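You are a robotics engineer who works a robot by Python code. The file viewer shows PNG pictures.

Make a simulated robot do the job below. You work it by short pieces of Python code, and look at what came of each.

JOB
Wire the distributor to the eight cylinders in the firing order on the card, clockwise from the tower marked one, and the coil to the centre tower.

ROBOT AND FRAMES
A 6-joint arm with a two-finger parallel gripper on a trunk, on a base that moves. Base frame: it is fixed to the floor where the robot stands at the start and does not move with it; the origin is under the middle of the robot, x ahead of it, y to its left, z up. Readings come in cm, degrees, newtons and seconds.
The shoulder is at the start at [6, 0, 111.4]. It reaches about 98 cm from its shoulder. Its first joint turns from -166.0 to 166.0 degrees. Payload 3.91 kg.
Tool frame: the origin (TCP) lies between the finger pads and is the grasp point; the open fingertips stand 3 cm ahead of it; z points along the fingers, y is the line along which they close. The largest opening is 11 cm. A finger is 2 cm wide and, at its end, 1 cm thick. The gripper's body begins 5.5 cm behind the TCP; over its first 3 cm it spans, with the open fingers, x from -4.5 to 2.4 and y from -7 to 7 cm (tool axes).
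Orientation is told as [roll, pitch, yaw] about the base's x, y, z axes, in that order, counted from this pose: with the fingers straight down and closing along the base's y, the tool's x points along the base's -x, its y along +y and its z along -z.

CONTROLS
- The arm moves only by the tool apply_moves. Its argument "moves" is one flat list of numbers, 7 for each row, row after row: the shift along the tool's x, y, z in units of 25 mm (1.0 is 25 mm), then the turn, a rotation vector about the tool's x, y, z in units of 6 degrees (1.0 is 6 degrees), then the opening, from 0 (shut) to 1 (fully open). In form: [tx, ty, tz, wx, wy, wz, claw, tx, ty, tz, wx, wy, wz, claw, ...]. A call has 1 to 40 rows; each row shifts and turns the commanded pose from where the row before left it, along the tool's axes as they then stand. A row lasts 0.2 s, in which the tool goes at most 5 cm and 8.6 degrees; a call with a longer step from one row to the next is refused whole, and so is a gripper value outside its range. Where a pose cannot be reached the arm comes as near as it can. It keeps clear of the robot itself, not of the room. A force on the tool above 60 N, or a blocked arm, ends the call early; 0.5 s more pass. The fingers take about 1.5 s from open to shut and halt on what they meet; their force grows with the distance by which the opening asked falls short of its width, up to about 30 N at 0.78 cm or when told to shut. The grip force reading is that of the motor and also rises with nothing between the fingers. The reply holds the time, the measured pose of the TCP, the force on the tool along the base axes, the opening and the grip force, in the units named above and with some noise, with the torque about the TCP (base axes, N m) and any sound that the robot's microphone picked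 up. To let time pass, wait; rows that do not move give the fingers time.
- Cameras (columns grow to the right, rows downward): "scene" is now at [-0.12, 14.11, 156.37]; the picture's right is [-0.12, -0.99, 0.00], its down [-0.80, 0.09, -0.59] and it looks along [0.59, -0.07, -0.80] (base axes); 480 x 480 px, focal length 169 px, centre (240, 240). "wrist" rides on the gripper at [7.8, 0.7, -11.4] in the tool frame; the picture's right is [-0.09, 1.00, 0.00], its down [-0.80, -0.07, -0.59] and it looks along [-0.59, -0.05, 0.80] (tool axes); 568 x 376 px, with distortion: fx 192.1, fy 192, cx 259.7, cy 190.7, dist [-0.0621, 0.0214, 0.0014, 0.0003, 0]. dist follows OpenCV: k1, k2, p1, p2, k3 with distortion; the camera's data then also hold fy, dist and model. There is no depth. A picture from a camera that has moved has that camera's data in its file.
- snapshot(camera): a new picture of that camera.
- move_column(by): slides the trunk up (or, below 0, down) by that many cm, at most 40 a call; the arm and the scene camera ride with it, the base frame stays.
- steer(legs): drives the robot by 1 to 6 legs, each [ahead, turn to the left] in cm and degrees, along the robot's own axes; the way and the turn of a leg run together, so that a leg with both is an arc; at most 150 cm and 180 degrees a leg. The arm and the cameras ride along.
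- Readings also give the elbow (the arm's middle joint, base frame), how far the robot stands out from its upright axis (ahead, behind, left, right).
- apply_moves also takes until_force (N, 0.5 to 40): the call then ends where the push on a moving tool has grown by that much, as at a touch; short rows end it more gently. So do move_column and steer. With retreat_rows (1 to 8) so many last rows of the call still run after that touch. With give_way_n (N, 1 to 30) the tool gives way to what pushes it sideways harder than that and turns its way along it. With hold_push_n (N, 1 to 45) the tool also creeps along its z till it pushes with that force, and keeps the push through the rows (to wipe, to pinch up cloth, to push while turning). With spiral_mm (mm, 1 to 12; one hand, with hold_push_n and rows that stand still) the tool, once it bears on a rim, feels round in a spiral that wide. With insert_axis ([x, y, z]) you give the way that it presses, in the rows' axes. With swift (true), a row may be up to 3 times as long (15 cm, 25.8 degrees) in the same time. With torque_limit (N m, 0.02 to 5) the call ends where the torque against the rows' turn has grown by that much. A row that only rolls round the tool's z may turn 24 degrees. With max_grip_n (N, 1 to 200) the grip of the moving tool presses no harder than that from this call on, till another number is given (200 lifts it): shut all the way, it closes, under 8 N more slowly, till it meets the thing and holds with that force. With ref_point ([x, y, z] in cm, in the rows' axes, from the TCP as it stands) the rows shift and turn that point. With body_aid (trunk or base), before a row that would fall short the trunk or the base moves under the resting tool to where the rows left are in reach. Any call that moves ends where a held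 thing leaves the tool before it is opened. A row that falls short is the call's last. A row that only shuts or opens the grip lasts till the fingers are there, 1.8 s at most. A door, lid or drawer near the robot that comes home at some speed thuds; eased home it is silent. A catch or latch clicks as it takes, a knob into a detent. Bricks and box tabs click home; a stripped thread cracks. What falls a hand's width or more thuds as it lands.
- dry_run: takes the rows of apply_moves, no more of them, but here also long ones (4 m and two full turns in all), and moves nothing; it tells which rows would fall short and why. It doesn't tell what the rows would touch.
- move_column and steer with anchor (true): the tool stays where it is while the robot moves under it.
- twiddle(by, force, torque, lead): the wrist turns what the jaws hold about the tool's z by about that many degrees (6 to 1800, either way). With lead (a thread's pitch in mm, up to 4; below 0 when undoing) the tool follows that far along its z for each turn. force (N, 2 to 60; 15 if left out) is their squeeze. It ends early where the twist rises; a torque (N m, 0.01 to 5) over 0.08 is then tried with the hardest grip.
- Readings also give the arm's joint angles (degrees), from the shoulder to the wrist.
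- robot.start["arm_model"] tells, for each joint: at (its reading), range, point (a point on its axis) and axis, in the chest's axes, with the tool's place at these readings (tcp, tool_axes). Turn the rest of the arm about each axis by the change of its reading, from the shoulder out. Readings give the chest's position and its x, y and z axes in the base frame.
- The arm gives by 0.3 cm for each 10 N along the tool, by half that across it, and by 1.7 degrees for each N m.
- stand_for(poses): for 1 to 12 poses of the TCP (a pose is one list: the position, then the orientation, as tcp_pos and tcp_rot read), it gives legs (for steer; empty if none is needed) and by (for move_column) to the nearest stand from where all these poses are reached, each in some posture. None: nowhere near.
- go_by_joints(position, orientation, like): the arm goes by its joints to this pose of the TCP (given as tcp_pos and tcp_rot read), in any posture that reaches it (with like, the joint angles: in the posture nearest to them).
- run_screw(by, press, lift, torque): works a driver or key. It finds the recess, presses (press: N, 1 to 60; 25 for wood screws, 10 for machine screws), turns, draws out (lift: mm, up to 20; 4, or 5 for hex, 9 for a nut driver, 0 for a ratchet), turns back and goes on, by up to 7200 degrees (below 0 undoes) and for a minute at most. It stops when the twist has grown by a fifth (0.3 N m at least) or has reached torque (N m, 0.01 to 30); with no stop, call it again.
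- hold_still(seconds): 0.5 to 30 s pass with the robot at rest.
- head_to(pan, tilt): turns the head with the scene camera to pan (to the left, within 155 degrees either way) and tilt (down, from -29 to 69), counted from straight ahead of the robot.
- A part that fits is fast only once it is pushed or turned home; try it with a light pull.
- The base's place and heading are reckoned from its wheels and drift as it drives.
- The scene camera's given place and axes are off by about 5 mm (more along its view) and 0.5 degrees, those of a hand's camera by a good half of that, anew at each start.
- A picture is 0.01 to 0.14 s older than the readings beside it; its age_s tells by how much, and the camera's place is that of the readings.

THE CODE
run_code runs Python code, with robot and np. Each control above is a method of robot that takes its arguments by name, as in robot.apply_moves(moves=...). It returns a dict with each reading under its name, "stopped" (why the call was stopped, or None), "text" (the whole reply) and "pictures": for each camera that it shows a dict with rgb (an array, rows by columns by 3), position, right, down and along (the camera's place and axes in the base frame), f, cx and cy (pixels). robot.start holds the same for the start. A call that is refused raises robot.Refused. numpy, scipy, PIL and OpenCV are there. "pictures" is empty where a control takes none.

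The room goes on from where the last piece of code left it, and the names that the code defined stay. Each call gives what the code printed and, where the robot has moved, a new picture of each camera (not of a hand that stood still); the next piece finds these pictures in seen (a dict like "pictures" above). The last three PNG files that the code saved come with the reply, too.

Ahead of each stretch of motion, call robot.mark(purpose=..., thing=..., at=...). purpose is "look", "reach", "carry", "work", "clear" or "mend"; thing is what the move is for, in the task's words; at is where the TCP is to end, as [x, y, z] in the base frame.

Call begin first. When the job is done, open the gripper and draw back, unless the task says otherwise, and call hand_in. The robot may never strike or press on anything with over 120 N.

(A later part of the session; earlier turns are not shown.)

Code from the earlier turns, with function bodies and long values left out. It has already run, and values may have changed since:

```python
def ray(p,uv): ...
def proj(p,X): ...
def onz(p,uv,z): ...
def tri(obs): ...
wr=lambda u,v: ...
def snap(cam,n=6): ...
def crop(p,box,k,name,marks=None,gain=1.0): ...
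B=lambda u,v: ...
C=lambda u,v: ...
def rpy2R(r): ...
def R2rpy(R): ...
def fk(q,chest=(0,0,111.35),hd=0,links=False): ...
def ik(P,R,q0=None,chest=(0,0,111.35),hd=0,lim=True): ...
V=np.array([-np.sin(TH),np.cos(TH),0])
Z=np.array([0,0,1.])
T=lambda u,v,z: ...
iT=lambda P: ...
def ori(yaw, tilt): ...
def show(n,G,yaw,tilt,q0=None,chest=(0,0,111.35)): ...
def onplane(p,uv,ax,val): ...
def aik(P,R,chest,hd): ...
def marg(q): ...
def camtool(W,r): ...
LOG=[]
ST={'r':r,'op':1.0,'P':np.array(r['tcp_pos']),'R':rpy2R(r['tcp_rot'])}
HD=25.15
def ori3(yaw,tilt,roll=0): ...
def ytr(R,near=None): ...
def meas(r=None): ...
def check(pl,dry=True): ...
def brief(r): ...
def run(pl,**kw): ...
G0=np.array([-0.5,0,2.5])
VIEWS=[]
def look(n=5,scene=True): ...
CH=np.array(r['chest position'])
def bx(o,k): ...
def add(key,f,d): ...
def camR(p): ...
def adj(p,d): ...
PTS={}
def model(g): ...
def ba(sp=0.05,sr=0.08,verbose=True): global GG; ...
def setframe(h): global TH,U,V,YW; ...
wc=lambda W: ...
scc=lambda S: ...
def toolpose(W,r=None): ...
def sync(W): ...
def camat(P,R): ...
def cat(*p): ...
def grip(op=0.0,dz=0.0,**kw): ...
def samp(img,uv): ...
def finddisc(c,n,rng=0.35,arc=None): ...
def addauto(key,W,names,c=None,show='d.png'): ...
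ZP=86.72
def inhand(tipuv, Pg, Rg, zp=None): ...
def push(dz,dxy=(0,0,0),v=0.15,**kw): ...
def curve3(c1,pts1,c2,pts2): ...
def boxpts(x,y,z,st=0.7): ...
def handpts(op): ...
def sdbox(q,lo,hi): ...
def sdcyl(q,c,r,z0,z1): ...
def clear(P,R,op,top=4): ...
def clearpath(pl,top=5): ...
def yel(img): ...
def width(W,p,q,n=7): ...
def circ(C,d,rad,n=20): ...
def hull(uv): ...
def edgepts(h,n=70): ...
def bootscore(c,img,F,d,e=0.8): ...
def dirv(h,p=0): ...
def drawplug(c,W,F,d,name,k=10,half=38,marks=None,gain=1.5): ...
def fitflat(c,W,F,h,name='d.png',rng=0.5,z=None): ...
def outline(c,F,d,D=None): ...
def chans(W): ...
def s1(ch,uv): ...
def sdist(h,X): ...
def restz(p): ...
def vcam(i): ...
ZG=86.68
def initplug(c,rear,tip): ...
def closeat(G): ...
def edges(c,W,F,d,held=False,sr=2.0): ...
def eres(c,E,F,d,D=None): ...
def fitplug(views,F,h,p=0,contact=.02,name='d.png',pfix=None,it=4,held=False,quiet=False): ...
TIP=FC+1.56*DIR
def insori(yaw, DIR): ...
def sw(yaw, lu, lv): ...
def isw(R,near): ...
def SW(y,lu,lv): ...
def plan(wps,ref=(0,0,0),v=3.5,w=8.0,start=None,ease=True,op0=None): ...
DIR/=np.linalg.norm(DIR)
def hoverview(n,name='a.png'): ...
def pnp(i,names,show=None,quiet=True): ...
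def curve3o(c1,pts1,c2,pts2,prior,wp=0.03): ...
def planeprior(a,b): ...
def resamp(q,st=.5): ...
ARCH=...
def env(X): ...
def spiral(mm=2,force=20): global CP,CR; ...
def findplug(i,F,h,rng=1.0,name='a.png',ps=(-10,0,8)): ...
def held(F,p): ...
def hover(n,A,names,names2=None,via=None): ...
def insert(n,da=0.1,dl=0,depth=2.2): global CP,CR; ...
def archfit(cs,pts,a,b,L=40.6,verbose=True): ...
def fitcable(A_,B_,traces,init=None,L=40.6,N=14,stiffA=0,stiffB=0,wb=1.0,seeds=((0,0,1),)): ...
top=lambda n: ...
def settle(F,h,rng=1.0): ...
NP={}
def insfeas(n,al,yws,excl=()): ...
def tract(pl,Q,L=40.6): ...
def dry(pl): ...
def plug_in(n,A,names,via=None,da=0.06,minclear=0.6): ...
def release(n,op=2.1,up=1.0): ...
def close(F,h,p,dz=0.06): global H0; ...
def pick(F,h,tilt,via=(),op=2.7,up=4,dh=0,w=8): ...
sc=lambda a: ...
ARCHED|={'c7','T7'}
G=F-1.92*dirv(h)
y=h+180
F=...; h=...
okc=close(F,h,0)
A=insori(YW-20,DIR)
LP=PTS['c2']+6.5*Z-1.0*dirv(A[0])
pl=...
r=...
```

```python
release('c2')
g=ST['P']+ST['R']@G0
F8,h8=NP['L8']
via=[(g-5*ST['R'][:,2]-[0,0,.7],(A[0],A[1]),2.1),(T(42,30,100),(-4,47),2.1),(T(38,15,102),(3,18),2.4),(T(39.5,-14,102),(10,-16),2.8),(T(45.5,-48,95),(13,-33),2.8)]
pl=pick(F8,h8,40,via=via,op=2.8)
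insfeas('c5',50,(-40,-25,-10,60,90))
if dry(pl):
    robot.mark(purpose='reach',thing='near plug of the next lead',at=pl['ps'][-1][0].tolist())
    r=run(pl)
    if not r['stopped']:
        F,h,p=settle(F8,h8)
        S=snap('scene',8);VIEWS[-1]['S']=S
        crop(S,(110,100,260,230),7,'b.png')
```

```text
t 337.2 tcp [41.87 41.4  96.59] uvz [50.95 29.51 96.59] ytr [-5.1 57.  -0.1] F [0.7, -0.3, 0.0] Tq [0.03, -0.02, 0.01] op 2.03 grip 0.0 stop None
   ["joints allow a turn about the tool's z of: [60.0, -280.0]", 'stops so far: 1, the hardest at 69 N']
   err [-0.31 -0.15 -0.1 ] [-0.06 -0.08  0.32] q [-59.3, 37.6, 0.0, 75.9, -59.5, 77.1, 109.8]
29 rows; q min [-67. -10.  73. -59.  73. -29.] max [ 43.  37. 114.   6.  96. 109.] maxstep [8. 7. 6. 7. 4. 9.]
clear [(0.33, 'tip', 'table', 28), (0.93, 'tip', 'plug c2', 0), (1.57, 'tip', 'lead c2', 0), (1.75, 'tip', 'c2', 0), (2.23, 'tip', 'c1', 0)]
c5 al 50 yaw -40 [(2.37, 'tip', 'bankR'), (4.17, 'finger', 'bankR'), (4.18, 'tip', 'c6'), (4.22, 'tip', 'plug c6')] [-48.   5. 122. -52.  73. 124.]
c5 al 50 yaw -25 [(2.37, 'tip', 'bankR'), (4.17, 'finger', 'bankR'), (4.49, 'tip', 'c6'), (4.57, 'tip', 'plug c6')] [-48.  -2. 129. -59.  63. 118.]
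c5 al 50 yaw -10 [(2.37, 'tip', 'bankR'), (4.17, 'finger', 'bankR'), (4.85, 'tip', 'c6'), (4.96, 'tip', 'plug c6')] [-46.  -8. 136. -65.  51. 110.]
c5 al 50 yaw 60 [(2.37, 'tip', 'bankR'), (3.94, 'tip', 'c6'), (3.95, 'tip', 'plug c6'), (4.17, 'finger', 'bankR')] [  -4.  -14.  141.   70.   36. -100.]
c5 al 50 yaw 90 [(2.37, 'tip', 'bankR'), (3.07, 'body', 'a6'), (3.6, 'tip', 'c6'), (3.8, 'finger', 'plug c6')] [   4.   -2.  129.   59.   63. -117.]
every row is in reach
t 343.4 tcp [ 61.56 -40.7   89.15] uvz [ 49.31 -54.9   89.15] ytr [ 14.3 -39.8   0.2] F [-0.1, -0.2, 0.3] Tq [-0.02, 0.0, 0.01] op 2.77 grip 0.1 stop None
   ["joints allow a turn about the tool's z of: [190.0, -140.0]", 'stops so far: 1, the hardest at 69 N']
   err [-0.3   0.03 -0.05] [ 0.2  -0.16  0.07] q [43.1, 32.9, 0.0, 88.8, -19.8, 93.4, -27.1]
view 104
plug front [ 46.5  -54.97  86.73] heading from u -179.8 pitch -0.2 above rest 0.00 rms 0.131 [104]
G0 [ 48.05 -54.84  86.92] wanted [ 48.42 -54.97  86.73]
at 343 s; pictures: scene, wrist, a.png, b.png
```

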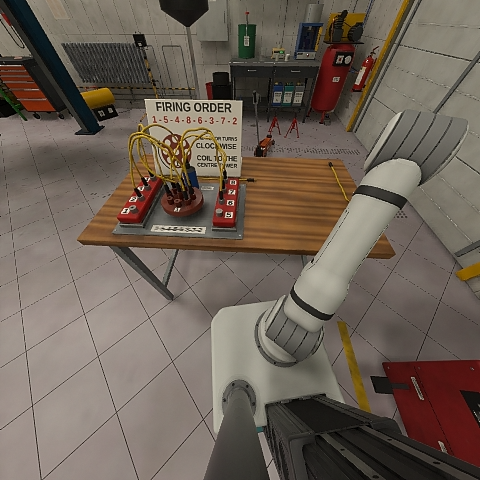

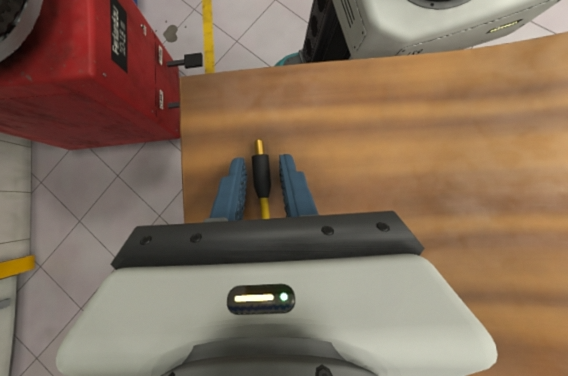

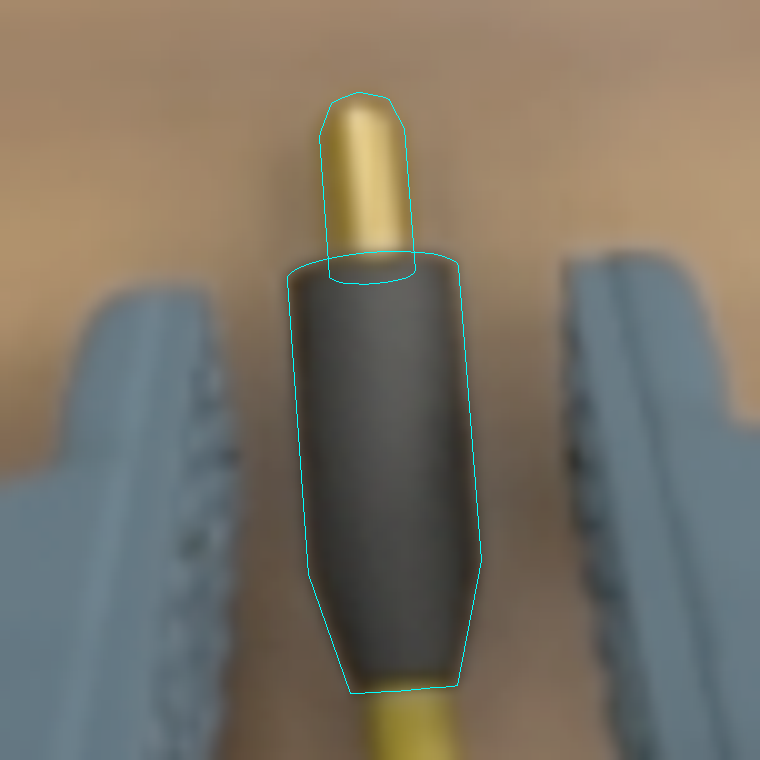

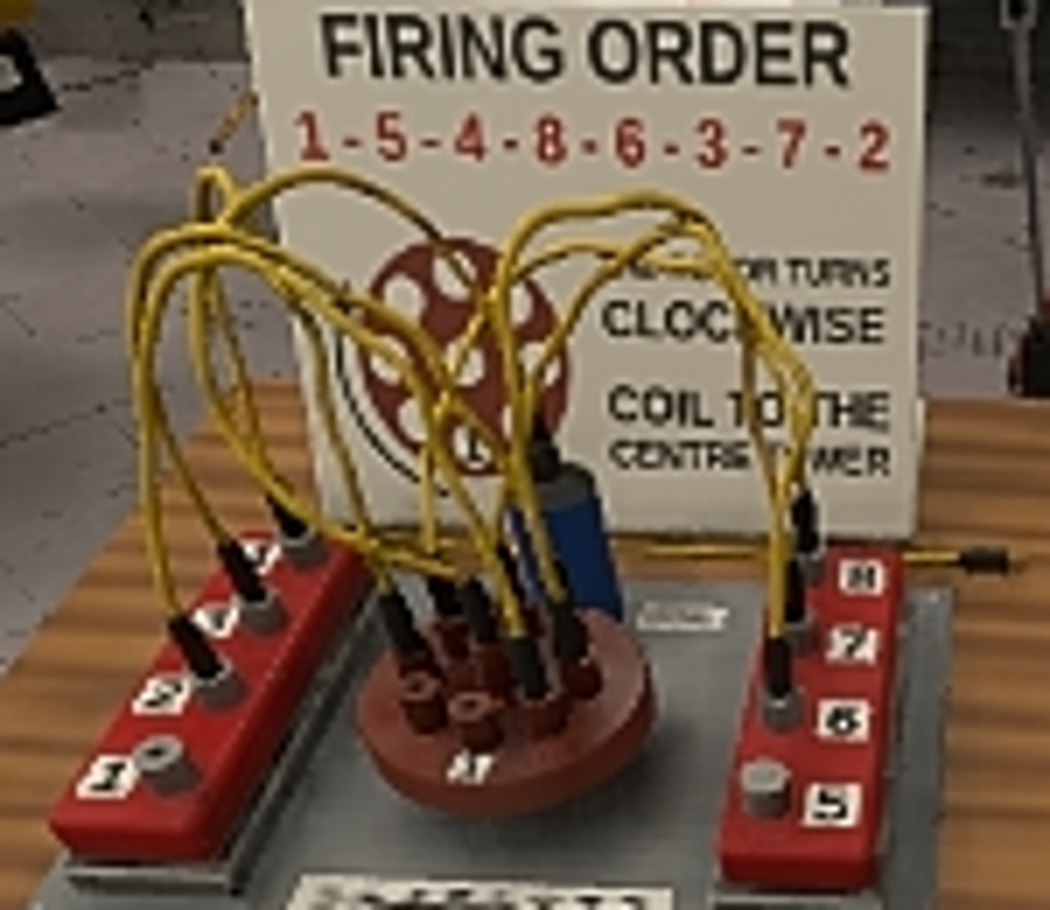

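```python
okc=close(F,h,0);print(okc)
cs=scc(VIEWS[104]['S'])
X2=fitcable(top('T8'),top('c2'),[(cs,sc([(510,610),(485,530),(450,450),(420,385),(370,335),(300,280),(230,255),(180,268),(153,320),(148,420),(155,530),(168,600)]),.7),(vcam(103)[0],np.array([(113,215),(120,235),(126,243)]),2),(vcam(103)[0],np.array([(265,200),(267,217)]),2)],N=16,stiffA=1,stiffB=1,seeds=((0,0,1),(-.4,0,1)))
ARCH['a2']=resamp(iT(X2));ARCHED|={'c2','T8'}
A=insori(YW-6,DIR);R=ori3(*A);P=PTS['T2']-1.7*Z-R@TIP;print([x for x in clear(P,R,2.1,8) if x[2]!='T2'][:6],aik(P,R,CH,HD).round(0))
LP=PTS['T2']+5.4*Z-0.9*dirv(A[0])-0.3*V
pl=plan([(T(46.5,-53,92),(14,-39)),(T(39,-36,101),(14,-34)),(T(37,-12,101.5),(13,-14)),(T(41.5,9,100.8),(10,22)),(LP,(A[0],A[1]-9,0))],ref=G0,v=4.0,w=8)
check(pl,False);clearpath(pl,6);print(tract(pl,(90,-55))[-1])
if okc and dry(pl):
    robot.mark(purpose='carry',thing='plug to the second tower clockwise (cylinder 5)',at=(PTS['T2']+0.55*Z-ori3(*A)@TIP).tolist())
    r=run(pl);W,S=look();sync(W)
    c=camat(ST['P'],ST['R'])
    nm=['T1','T2','c1','c5']
    crop(W,(0,0,480,280),3,'b.png',marks=proj(c,[PTS[n] for n in nm]),gain=1.4)
    crop(S,(100,90,300,250),5,'c.png')
```

```text
t 344.1 tcp [ 61.76 -40.61  88.93] uvz [ 49.53 -54.87  88.93] ytr [ 14.1 -40.5   0.3] F [-1.3, 0.4, 2.2] Tq [-0.01, 0.05, -0.02] op 1.32 grip 30.5 stop None
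   ["joints allow a turn about the tool's z of: [190.0, -140.0]", 'stops so far: 1, the hardest at 69 N']
   err [-0.13  0.08 -0.05] [-0.07  0.7  -0.15] q [42.8, 33.9, 0.0, 87.8, -20.0, 94.1, -27.0]
view 105
held shift [ 0.03 -0.01] FC [ 0.96 -0.01  3.71] DIR [0.76 0.   0.65] alpha 49.6 face beyond finger corner 0.50 axis over low corner 0.65
True
cost 8.8 [[51.5, 10.4, 98.6], [51.7, 10.7, 101.1], [52.3, 11.0, 103.5], [53.0, 11.5, 105.9], [53.7, 12.1, 108.3], [54.3, 13.3, 110.4], [54.9, 15.1, 112.1], [55.4, 17.3, 113.3], [56.0, 19.7, 113.7], [56.3, 22.2, 113.0], [56.4, 24.2, 111.5], [56.3, 25.6, 109.4], [55.9, 26.6, 107.1], [55.3, 27.5, 104.8], [54.5, 28.2, 102.5], [53.8, 28.7, 100.1], [53.4, 28.8, 97.6]]
[(0.41, 'tip', 'T1'), (1.61, 'tip', 'plug T3'), (2.15, 'tip', 'TC'), (2.16, 'tip', 'plug TC'), (2.21, 'tip', 'T3'), (2.37, 'finger', 'T1')] [-53.  14. 107. -60.  56. 105.]
23 rows; q min [-52. -13.  88. -45.  59. -28.] max [ 43.  32. 118.   5. 103.  89.] maxstep [ 8.  5.  4.  8.  6. 10.]
clear [(1.89, 'tip', 'table', 0), (2.06, 'tip', 'ac', 22), (2.73, 'finger', 'ac', 22), (2.92, 'tip', 'a4', 22), (3.09, 'tip', 'plug T3', 22), (3.21, 'tip', 'plug TC', 22)]
[ 52.23 -16.07 -88.24]
every row is in reach
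t 349.1 tcp [ 42.8   28.56 101.79] uvz [ 48.62  16.85 101.79] ytr [ 8.6 40.9 -0.1] F [-0.3, -0.3, 0.2] Tq [0.02, 0.01, 0.0] op 1.32 grip 29.8 stop None
   ["joints allow a turn about the tool's z of: [80.0, -260.0]", 'stops so far: 1, the hardest at 69 N']
   err [-0.02  0.21 -0.16] [-0.02 -0.35  0.03] q [-51.4, 11.6, 0.0, 101.1, -45.2, 59.0, 89.4]
view 106
at 349 s; pictures: scene, wrist, a.png, b.png, c.png
```

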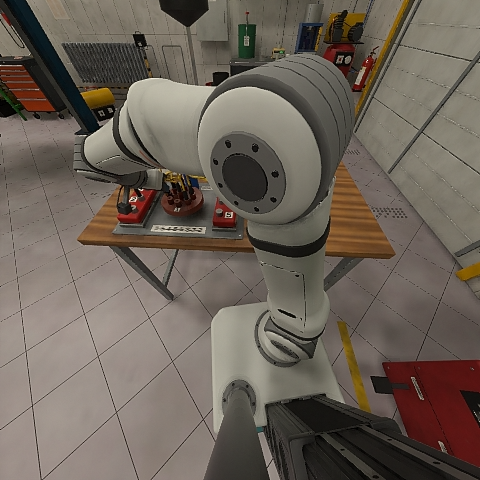

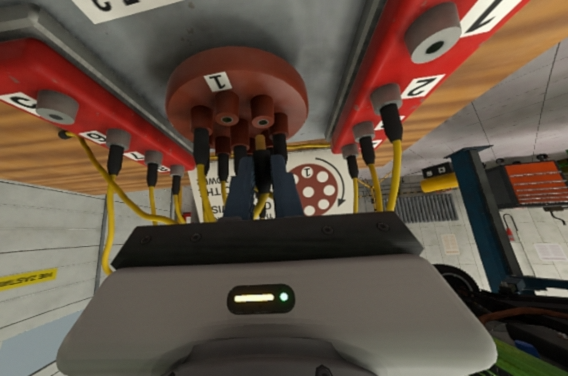

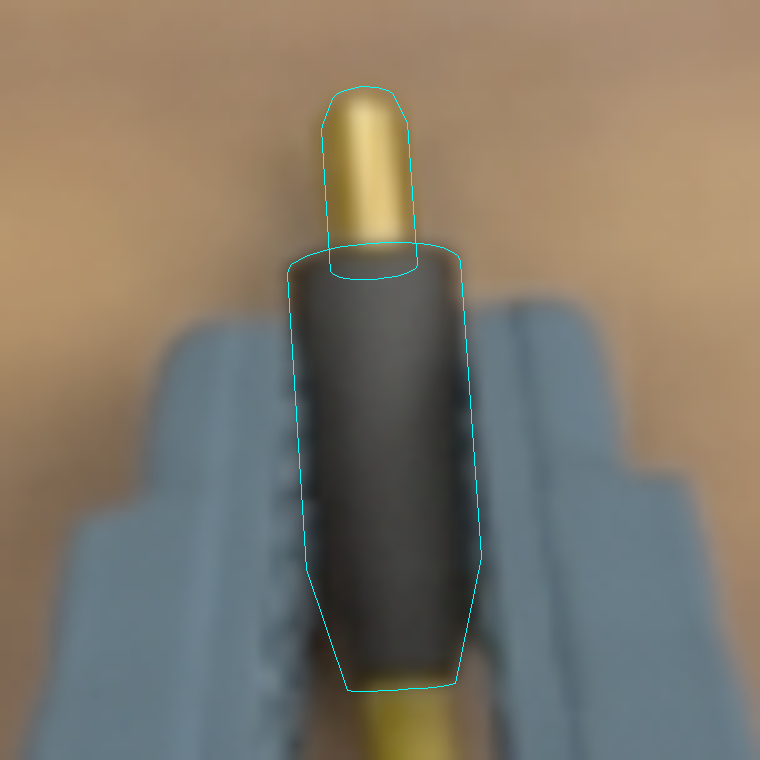

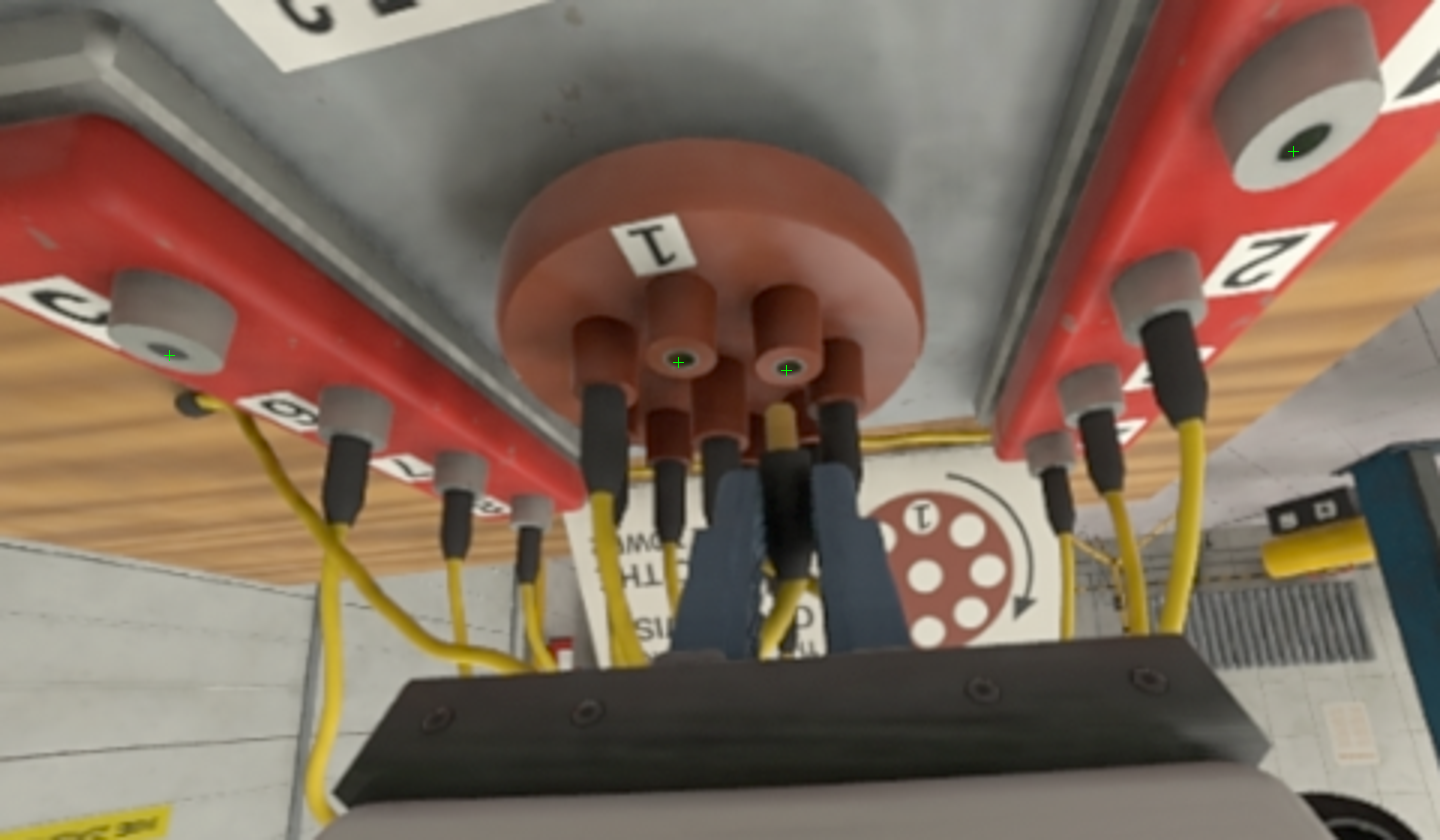

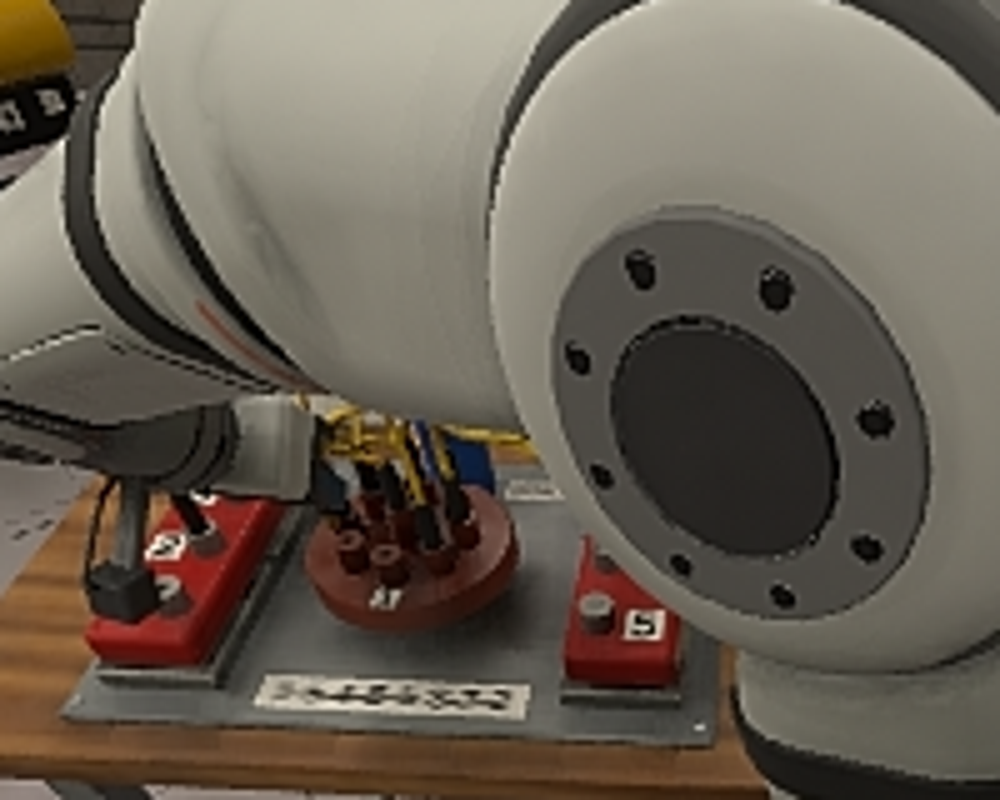

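```python
ok=plug_in('T2',A,['T1','T2','c1','c5'],da=0.17)
```

```text
pnp shift uvz [ 0.13 -0.11  0.02] [-0.05  0.03 -0.08] {'T1': 0.2, 'T2': 0.2, 'c1': 0.1, 'c5': 0.2}
4 rows; q min [-53.  12. 102. -58.  57.  91.] max [-52.  13. 105. -48.  58. 101.] maxstep [1. 0. 2. 5. 1. 5.]
clear [(1.53, 'tip', 'plug T3', 3), (1.82, 'tip', 'a4', 3), (1.86, 'tip', 'ac', 1), (2.13, 'tip', 'plug TC', 3), (2.59, 'finger', 'ac', 0)]
t 350.4 tcp [ 43.66  28.77 100.16] uvz [ 49.5   16.84 100.16] ytr [ 8.8 49.6  0.1] F [0.4, 0.3, 0.0] Tq [0.03, -0.01, 0.02] op 1.32 grip 30.5 stop None
   ["joints allow a turn about the tool's z of: [70.0, -270.0]", 'stops so far: 1, the hardest at 69 N']
   err [ 0.05  0.01 -0.06] [ 0.14 -0.03  0.15] q [-53.1, 12.8, 0.0, 105.6, -58.2, 57.0, 101.3]
view 107
tip - socket [ 0.17 -0.02  0.55]
read [ 0.29 -0.04  0.51]
t 352.9 tcp [43.42 28.79 99.32] uvz [49.28 16.92 99.32] ytr [ 8.7 49.9 -0.1] F [-1.7, -0.9, 0.6] Tq [0.02, 0.06, -0.03] op 1.32 grip 30.1 stop stopped in row 6: the force on the tool changed by as much as was asked; the commanded pose now lies on the row's line, as far along as the tool got
   ["joints allow a turn about the tool's z of: [70.0, -270.0]", 'stops so far: 1, the hardest at 69 N', "stopped in row 6: the force on the tool changed by as much as was asked; the commanded pose now lies on the row's line, as far along as the tool got"]
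   err [0. 0. 0.] [0. 0. 0.] q [-53.4, 13.5, 0.0, 106.4, -59.2, 56.7, 103.0]
tip [ 0.02  0.05 -0.34]
NO SNAP
view 108
tip - socket [ 0.1  -0.02 -0.33]
at 353 s; pictures: scene, wrist, a.png, b.png, c.png
```

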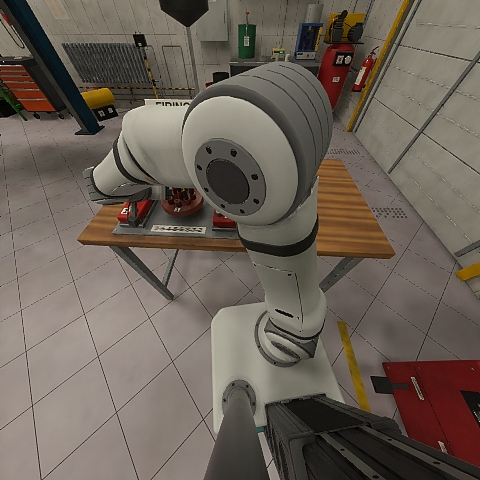

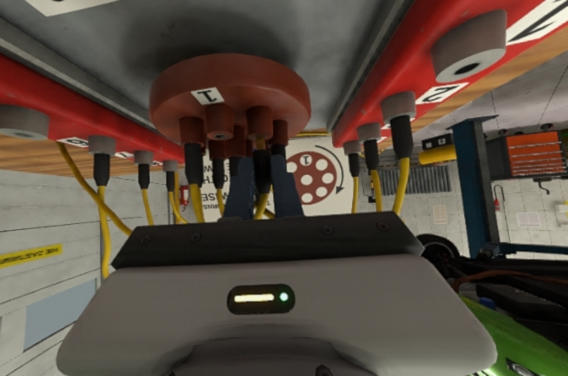

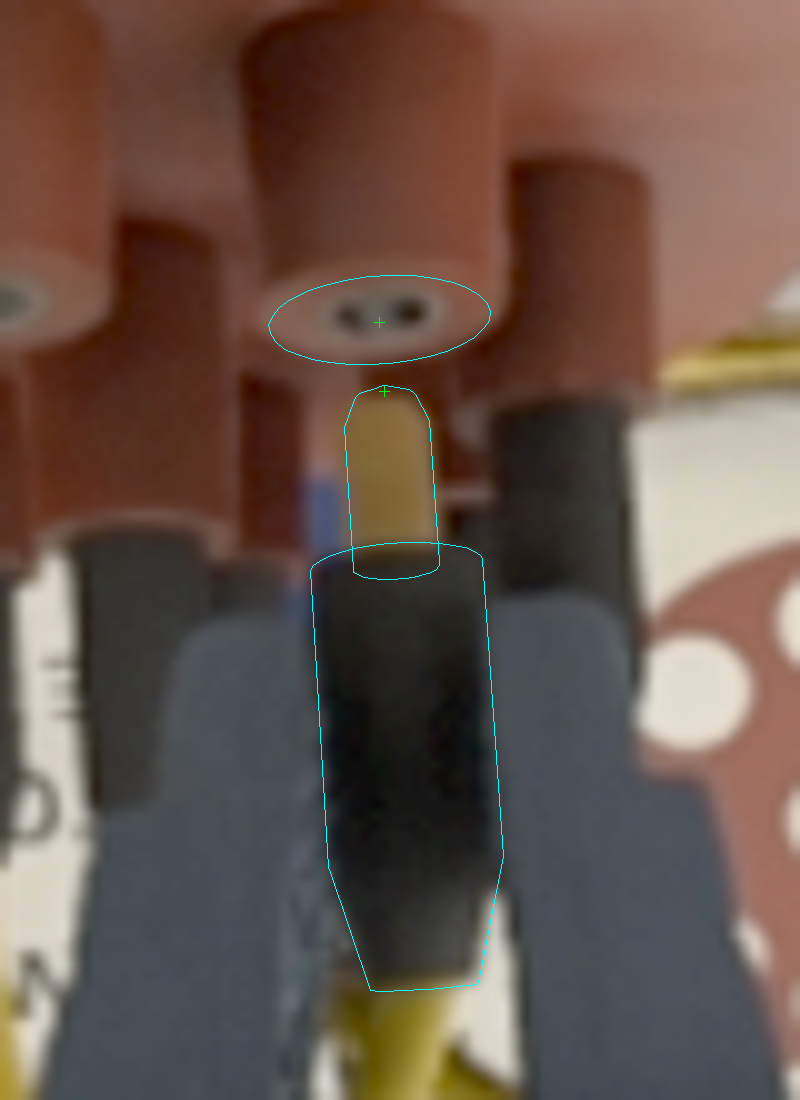

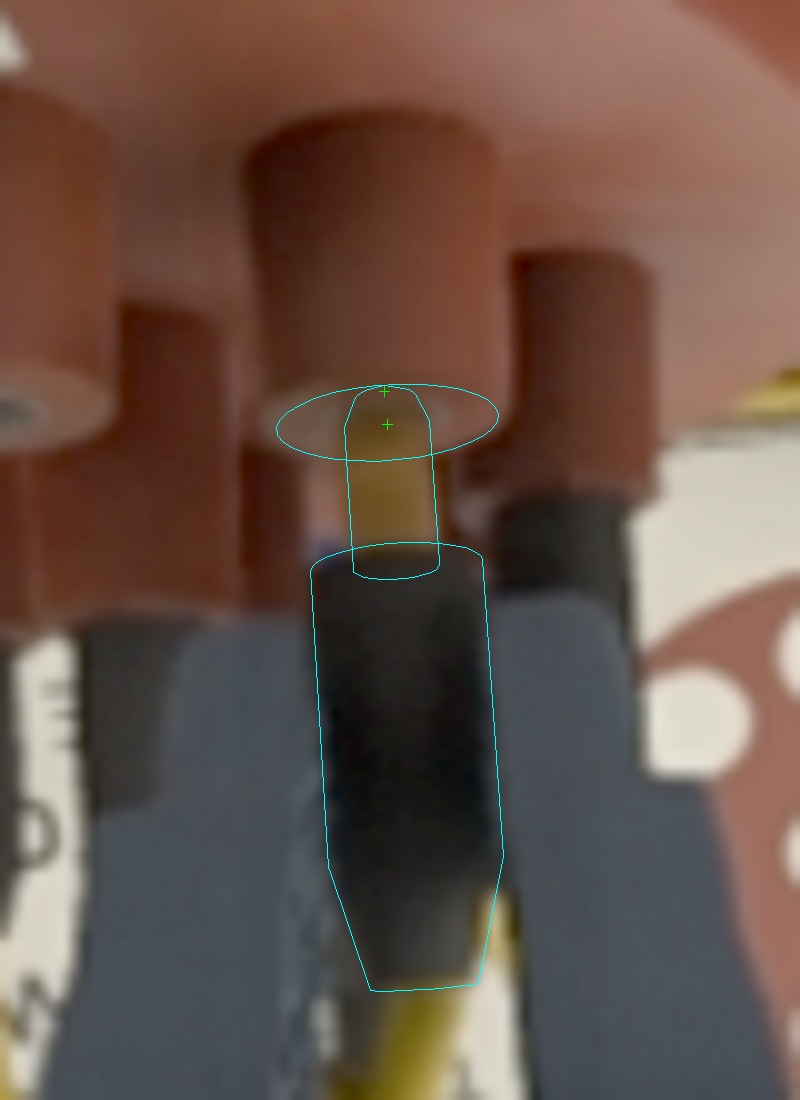

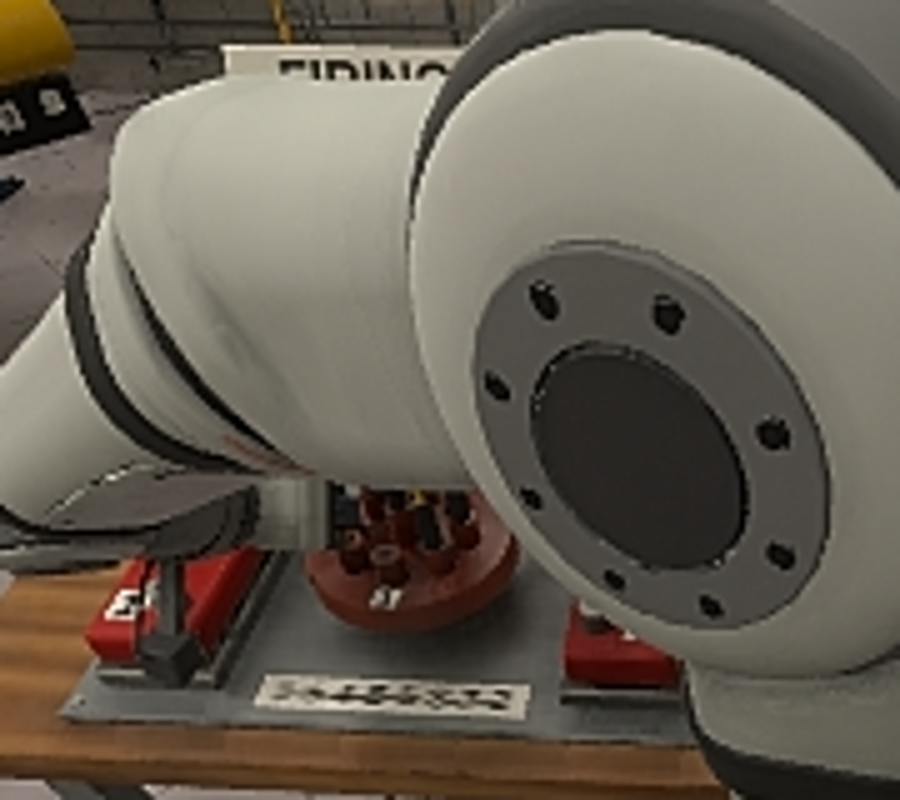

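```python
W=snap('wrist',16);crop(W,(243,122,279,158),28,'a.png',gain=2.6)
print(LOG[-1]['text'])
```

```text
t: 352.9
tcp_pos: [43.42, 28.79, 99.32]
tcp_rot: [-0.1, -49.9, 8.8]
ft_force: [-1.7, -0.9, 0.6]
wrist_torque: [0.02, 0.06, -0.03]
opening: 1.32
grip_force: 30.1
joint angles: [-53.4, 13.5, 0.0, 106.4, -59.2, 56.7, 103.0]
elbow: [21.24, -6.75, 127.65]
joints allow a turn about the tool's z of: [70.0, -270.0]
trunk travel left (down, up): [-32.2, 28.8]
robot x, y, heading: [13.39, -22.2, 25.4]
stands out: [52.3, 26.0, 42.5, 26.3]
chest position: [13.18, -22.12, 89.6]
chest axes: [[0.9051, 0.4251, 0.0002], [-0.4251, 0.9051, -0.0001], [-0.0002, 0.0, 1.0]]
head pan, tilt: [-6.8, 53.5]
stops so far: 1, the hardest at 69 N
stopped in row 6: the force on the tool changed by as much as was asked; the commanded pose now lies on the row's line, as far along as the tool got
at 353 s; pictures: a.png
```

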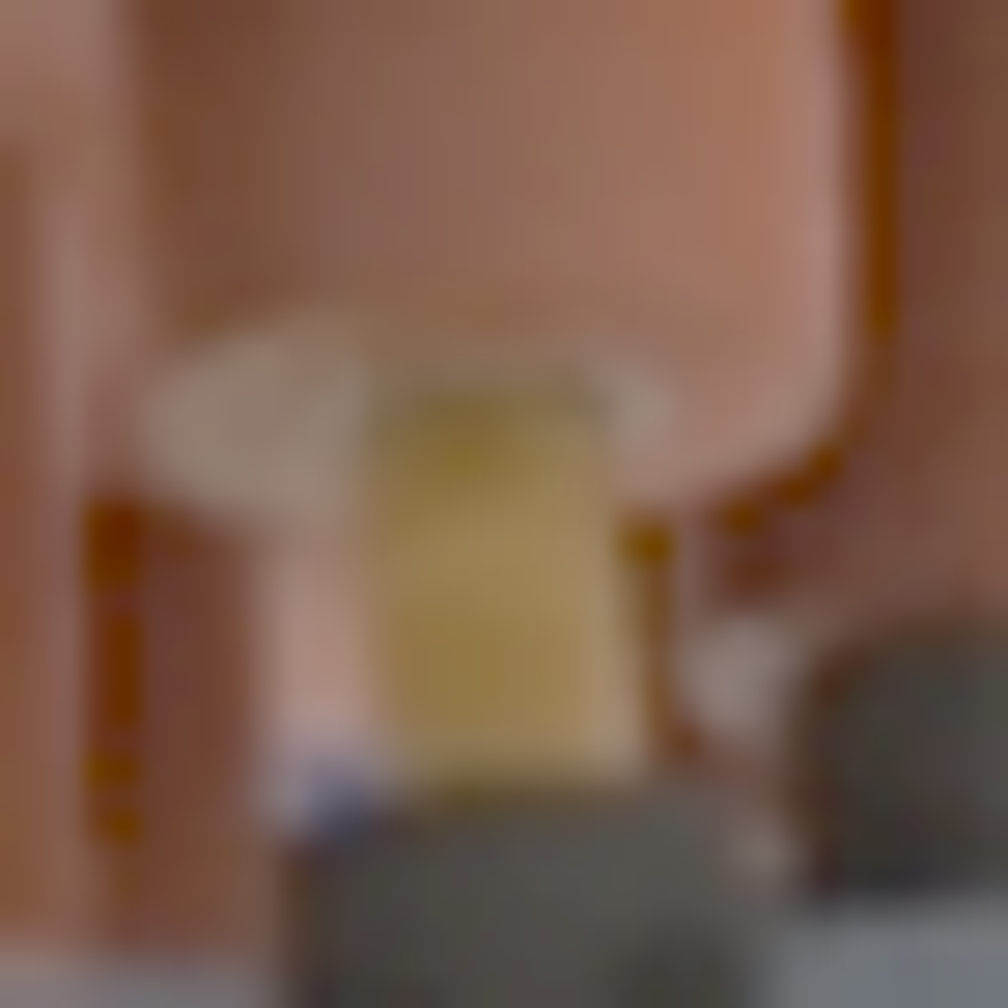

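```python
r,ok=insert('T2',da=-0.03,dl=0.0);print(ok)
W,S=look(3,scene=True);sync(W);hoverview('T2','b.png')
```

```text
t 354.7 tcp [43.43 28.89 98.78] uvz [49.31 17.01 98.78] ytr [ 9.  49.5  0.1] F [-1.9, 0.5, 3.5] Tq [0.1, 0.02, 0.04] op 1.32 grip 29.8 stop None
   ["joints allow a turn about the tool's z of: [60.0, -270.0]", 'stops so far: 1, the hardest at 69 N']
   err [0.05 0.16 0.12] [0.16 0.44 0.21] q [-53.3, 13.6, 0.0, 106.8, -59.1, 56.0, 103.3]
tip [ 0.03  0.18 -0.9 ]
t 356.4 tcp [43.3  28.78 97.86] uvz [49.16 16.94 97.86] ytr [ 8.8 50.6  0.4] F [0.0, 2.3, 25.3] Tq [0.14, -0.43, 0.05] op 1.32 grip 29.9 stop None
   ["joints allow a turn about the tool's z of: [60.0, -270.0]", 'heard: snap', 'stops so far: 1, the hardest at 69 N']
   err [-0.08  0.05  0.9 ] [ 0.57 -0.61  0.02] q [-53.6, 14.3, 0.0, 108.1, -61.6, 55.4, 106.4]
tip [-0.03  0.11 -1.77]
True
view 109
tip - socket [-0.02  0.09 -1.73]
at 356 s; pictures: scene, wrist, b.png
```

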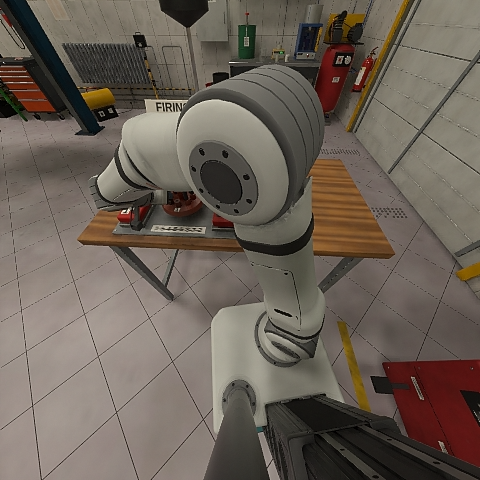

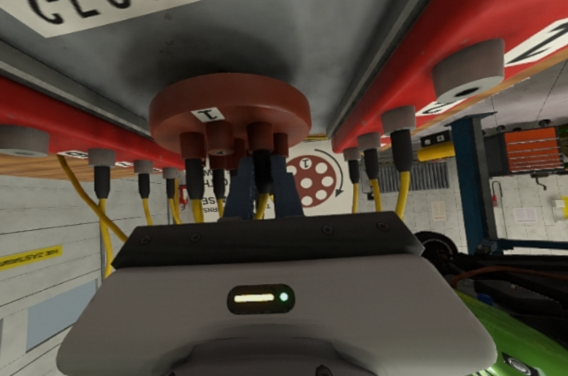

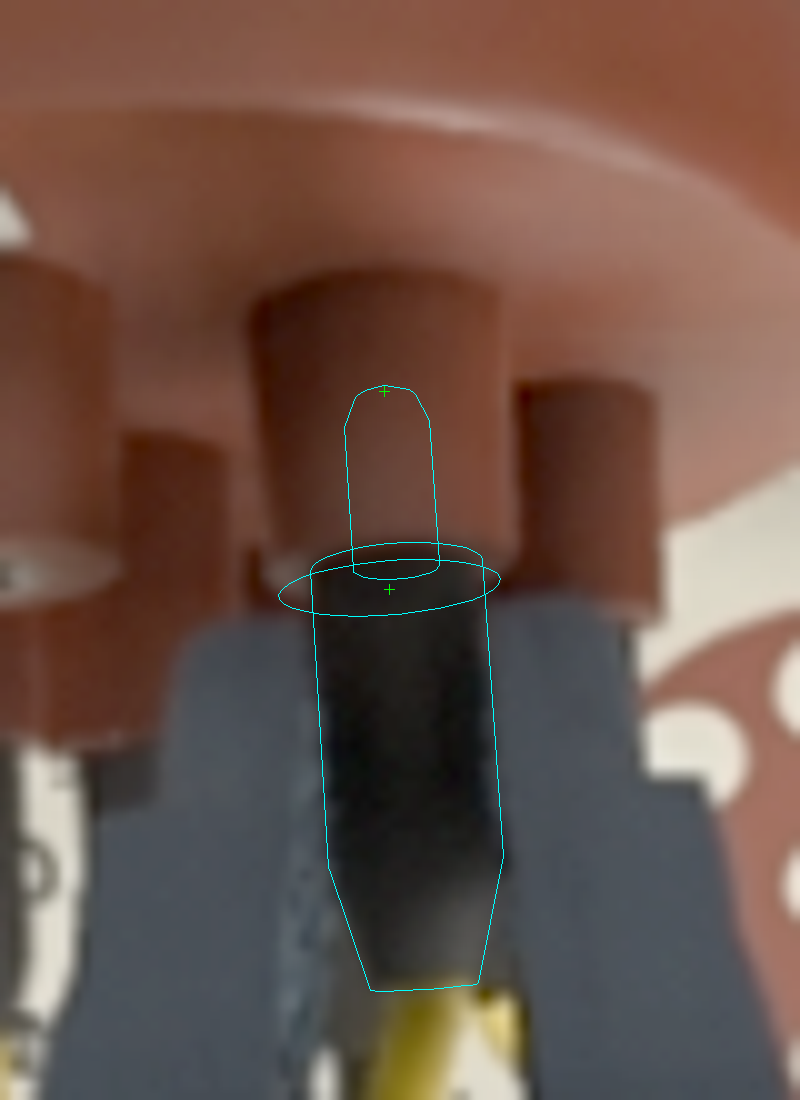

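```python
print(iT(onz(vcam(106)[0],(64,134),ZP)))
release('T2')
G=T(53.5,-14.8,ZP);h=YW-62
g=ST['P']+ST['R']@G0;zt=ST['R'][:,2]
pl=plan([(g-5*zt+[0,0,.3],(A[0],44),2.1),(T(42,9,104.5),(26,18),2.3),(T(42.5,-7,104.5),(72,0),2.6),(G+9*Z,(h+180,-5),2.6)],ref=G0,v=3.8,w=8)
check(pl,False);clearpath(pl,5)
if dry(pl):
    robot.mark(purpose='reach',thing='free plug of the lead from the second tower',at=(G+2.4*Z).tolist())
    r=run(pl);W,S=look();sync(W)
    crop(S,(120,90,300,250),5,'b.png')
    crop(W,(180,80,340,230),6,'a.png',gain=1.4)
```

```text
[ 58.17 -18.74  86.72]
t 357.5 tcp [43.42 28.69 97.88] uvz [49.25 16.82 97.88] ytr [ 8.4 49.6 -0.3] F [-0.4, -0.5, -0.6] Tq [-0.03, 0.0, 0.02] op 2.13 grip 0.0 stop None
   ["joints allow a turn about the tool's z of: [60.0, -270.0]", 'stops so far: 1, the hardest at 69 N']
   err [ 0.04 -0.04 -0.08] [-0.27  0.27 -0.32] q [-53.3, 14.3, 0.0, 107.5, -59.9, 55.9, 104.7]
21 rows; q min [ -56.  -11.  103.  -57.   58. -102.] max [ -4.  13. 111.   0.  81. 102.] maxstep [ 5.  4.  3. 10.  3. 13.]
clear [(0.53, 'tip', 'plug T2', 0), (1.09, 'tip', 'lead T2', 0), (1.68, 'tip', 'T1', 0), (2.01, 'tip', 'T2', 0), (2.63, 'finger', 'plug T2', 0)]
every row is in reach
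t 362.2 tcp [55.75 -0.8  98.08] uvz [ 53.75 -14.83  98.08] ytr [132.6  -4.8   0. ] F [-1.2, 0.9, 0.4] Tq [-0.03, 0.0, 0.0] op 2.6 grip 0.1 stop None
   ["joints allow a turn about the tool's z of: [270.0, -70.0]", 'stops so far: 1, the hardest at 69 N']
   err [ 0.06  0.24 -0.17] [0.15 0.14 0.  ] q [-3.9, 2.6, 0.0, 110.2, -5.1, 66.1, -101.5]
view 110
at 362 s; pictures: scene, wrist, b.png, a.png
```

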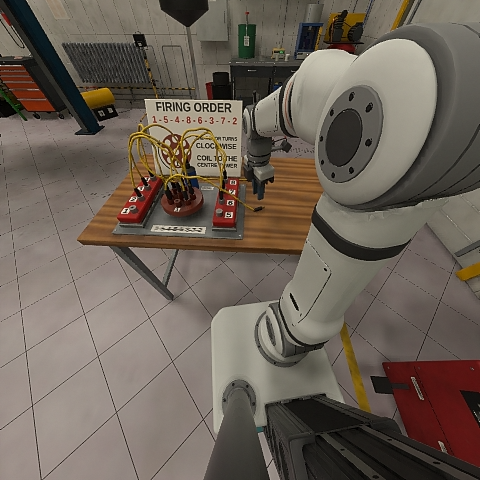

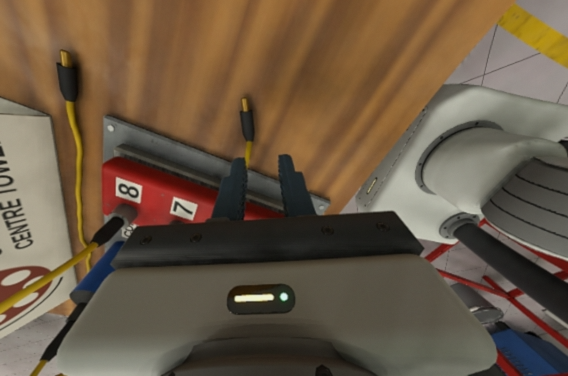

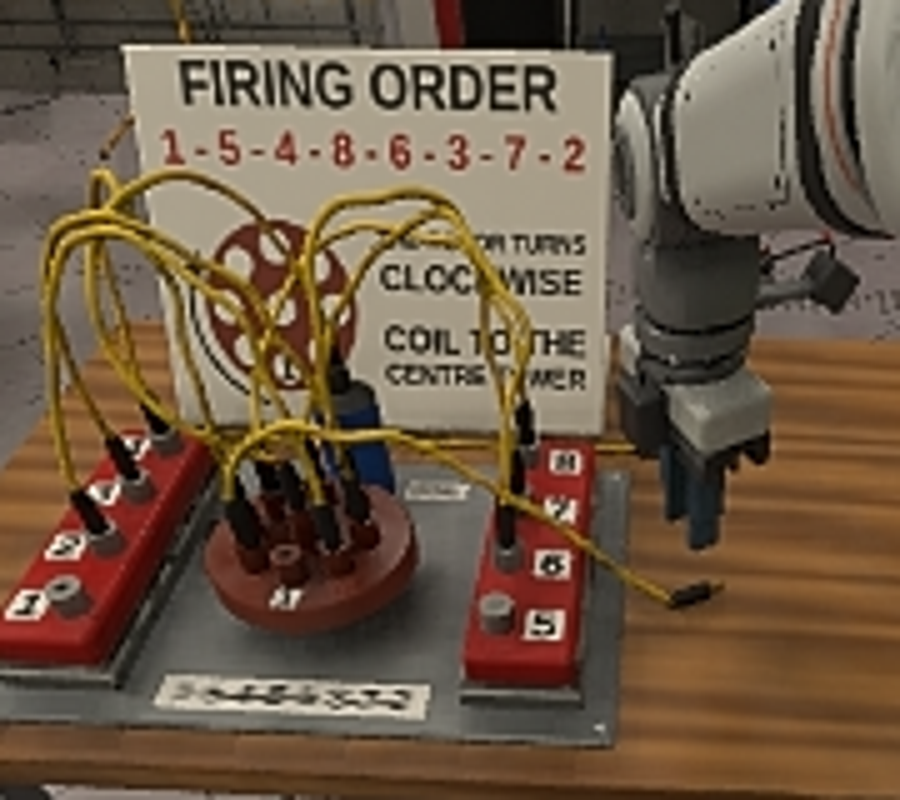

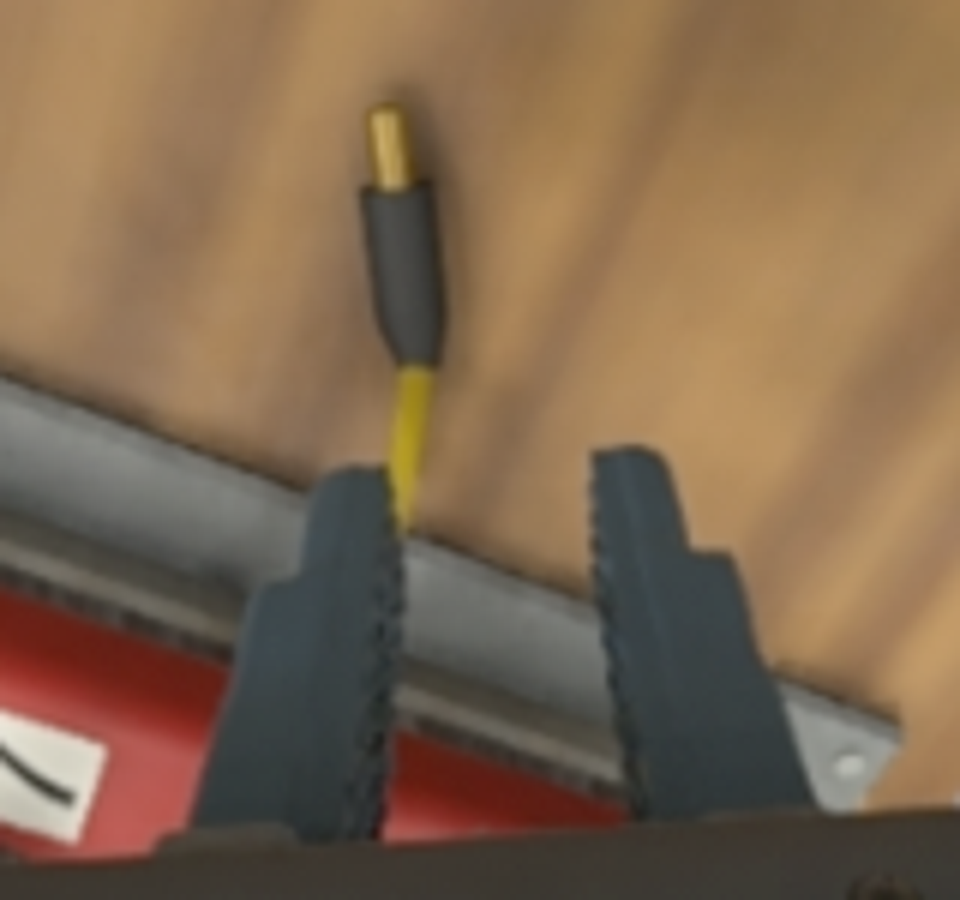

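```python
c,Wv=vcam(-1);F,h=initplug(c,(249.5,141),(244.3,97));F,h,p=findplug(-1,F,h,ps=(0,-10));print(iT(F),h-YW,p)
G=F-1.92*dirv(h);G[2]=ZG+.2;y=h+180
for t in (18,22,25,28):
    R=ori3(y,-t);print(t,clear(G-R@G0,R,2.6,5))
F9,h9=initplug(c,(71.5,100),(63.5,50));F9,h9,p9=findplug(-1,F9,h9,ps=(0,),name='b.png');print('L9',iT(F9),h9-YW)
```

```text
plug front [ 56.82 -17.09  86.73] heading from u -60.7 pitch 1.6 above rest 0.01 rms 0.332 [105]
plug front [ 56.82 -17.09  86.73] heading from u -60.7 pitch 1.6 above rest 0.01 rms 0.333 [105]
[ 56.82 -17.09  86.73] -60.657135168201656 1.5868715936212183
18 [(0.35, 'tip', 'table'), (1.25, 'body', 'bankR'), (2.75, 'wrist', 'a6'), (3.01, 'finger', 'table'), (3.16, 'finger', 'plate')]
22 [(0.32, 'tip', 'table'), (0.8, 'body', 'bankR'), (2.01, 'wrist', 'a6'), (2.92, 'finger', 'table'), (3.0, 'finger', 'plate')]
25 [(0.31, 'tip', 'table'), (0.44, 'body', 'bankR'), (1.55, 'wrist', 'a6'), (2.84, 'finger', 'table'), (2.88, 'finger', 'plate')]
28 [(0.07, 'body', 'bankR'), (0.29, 'tip', 'table'), (1.27, 'wrist', 'a6'), (2.33, 'body', 'plug c6'), (2.7, 'body', 'a6')]
plug front [ 75.86 -13.97  87.  ] heading from u -94.2 pitch -5.6 above rest 0.03 rms 0.567 [92]
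L9 [ 75.86 -13.97  87.  ] -94.20217296804047
at 362 s; pictures: a.png, b.png
```

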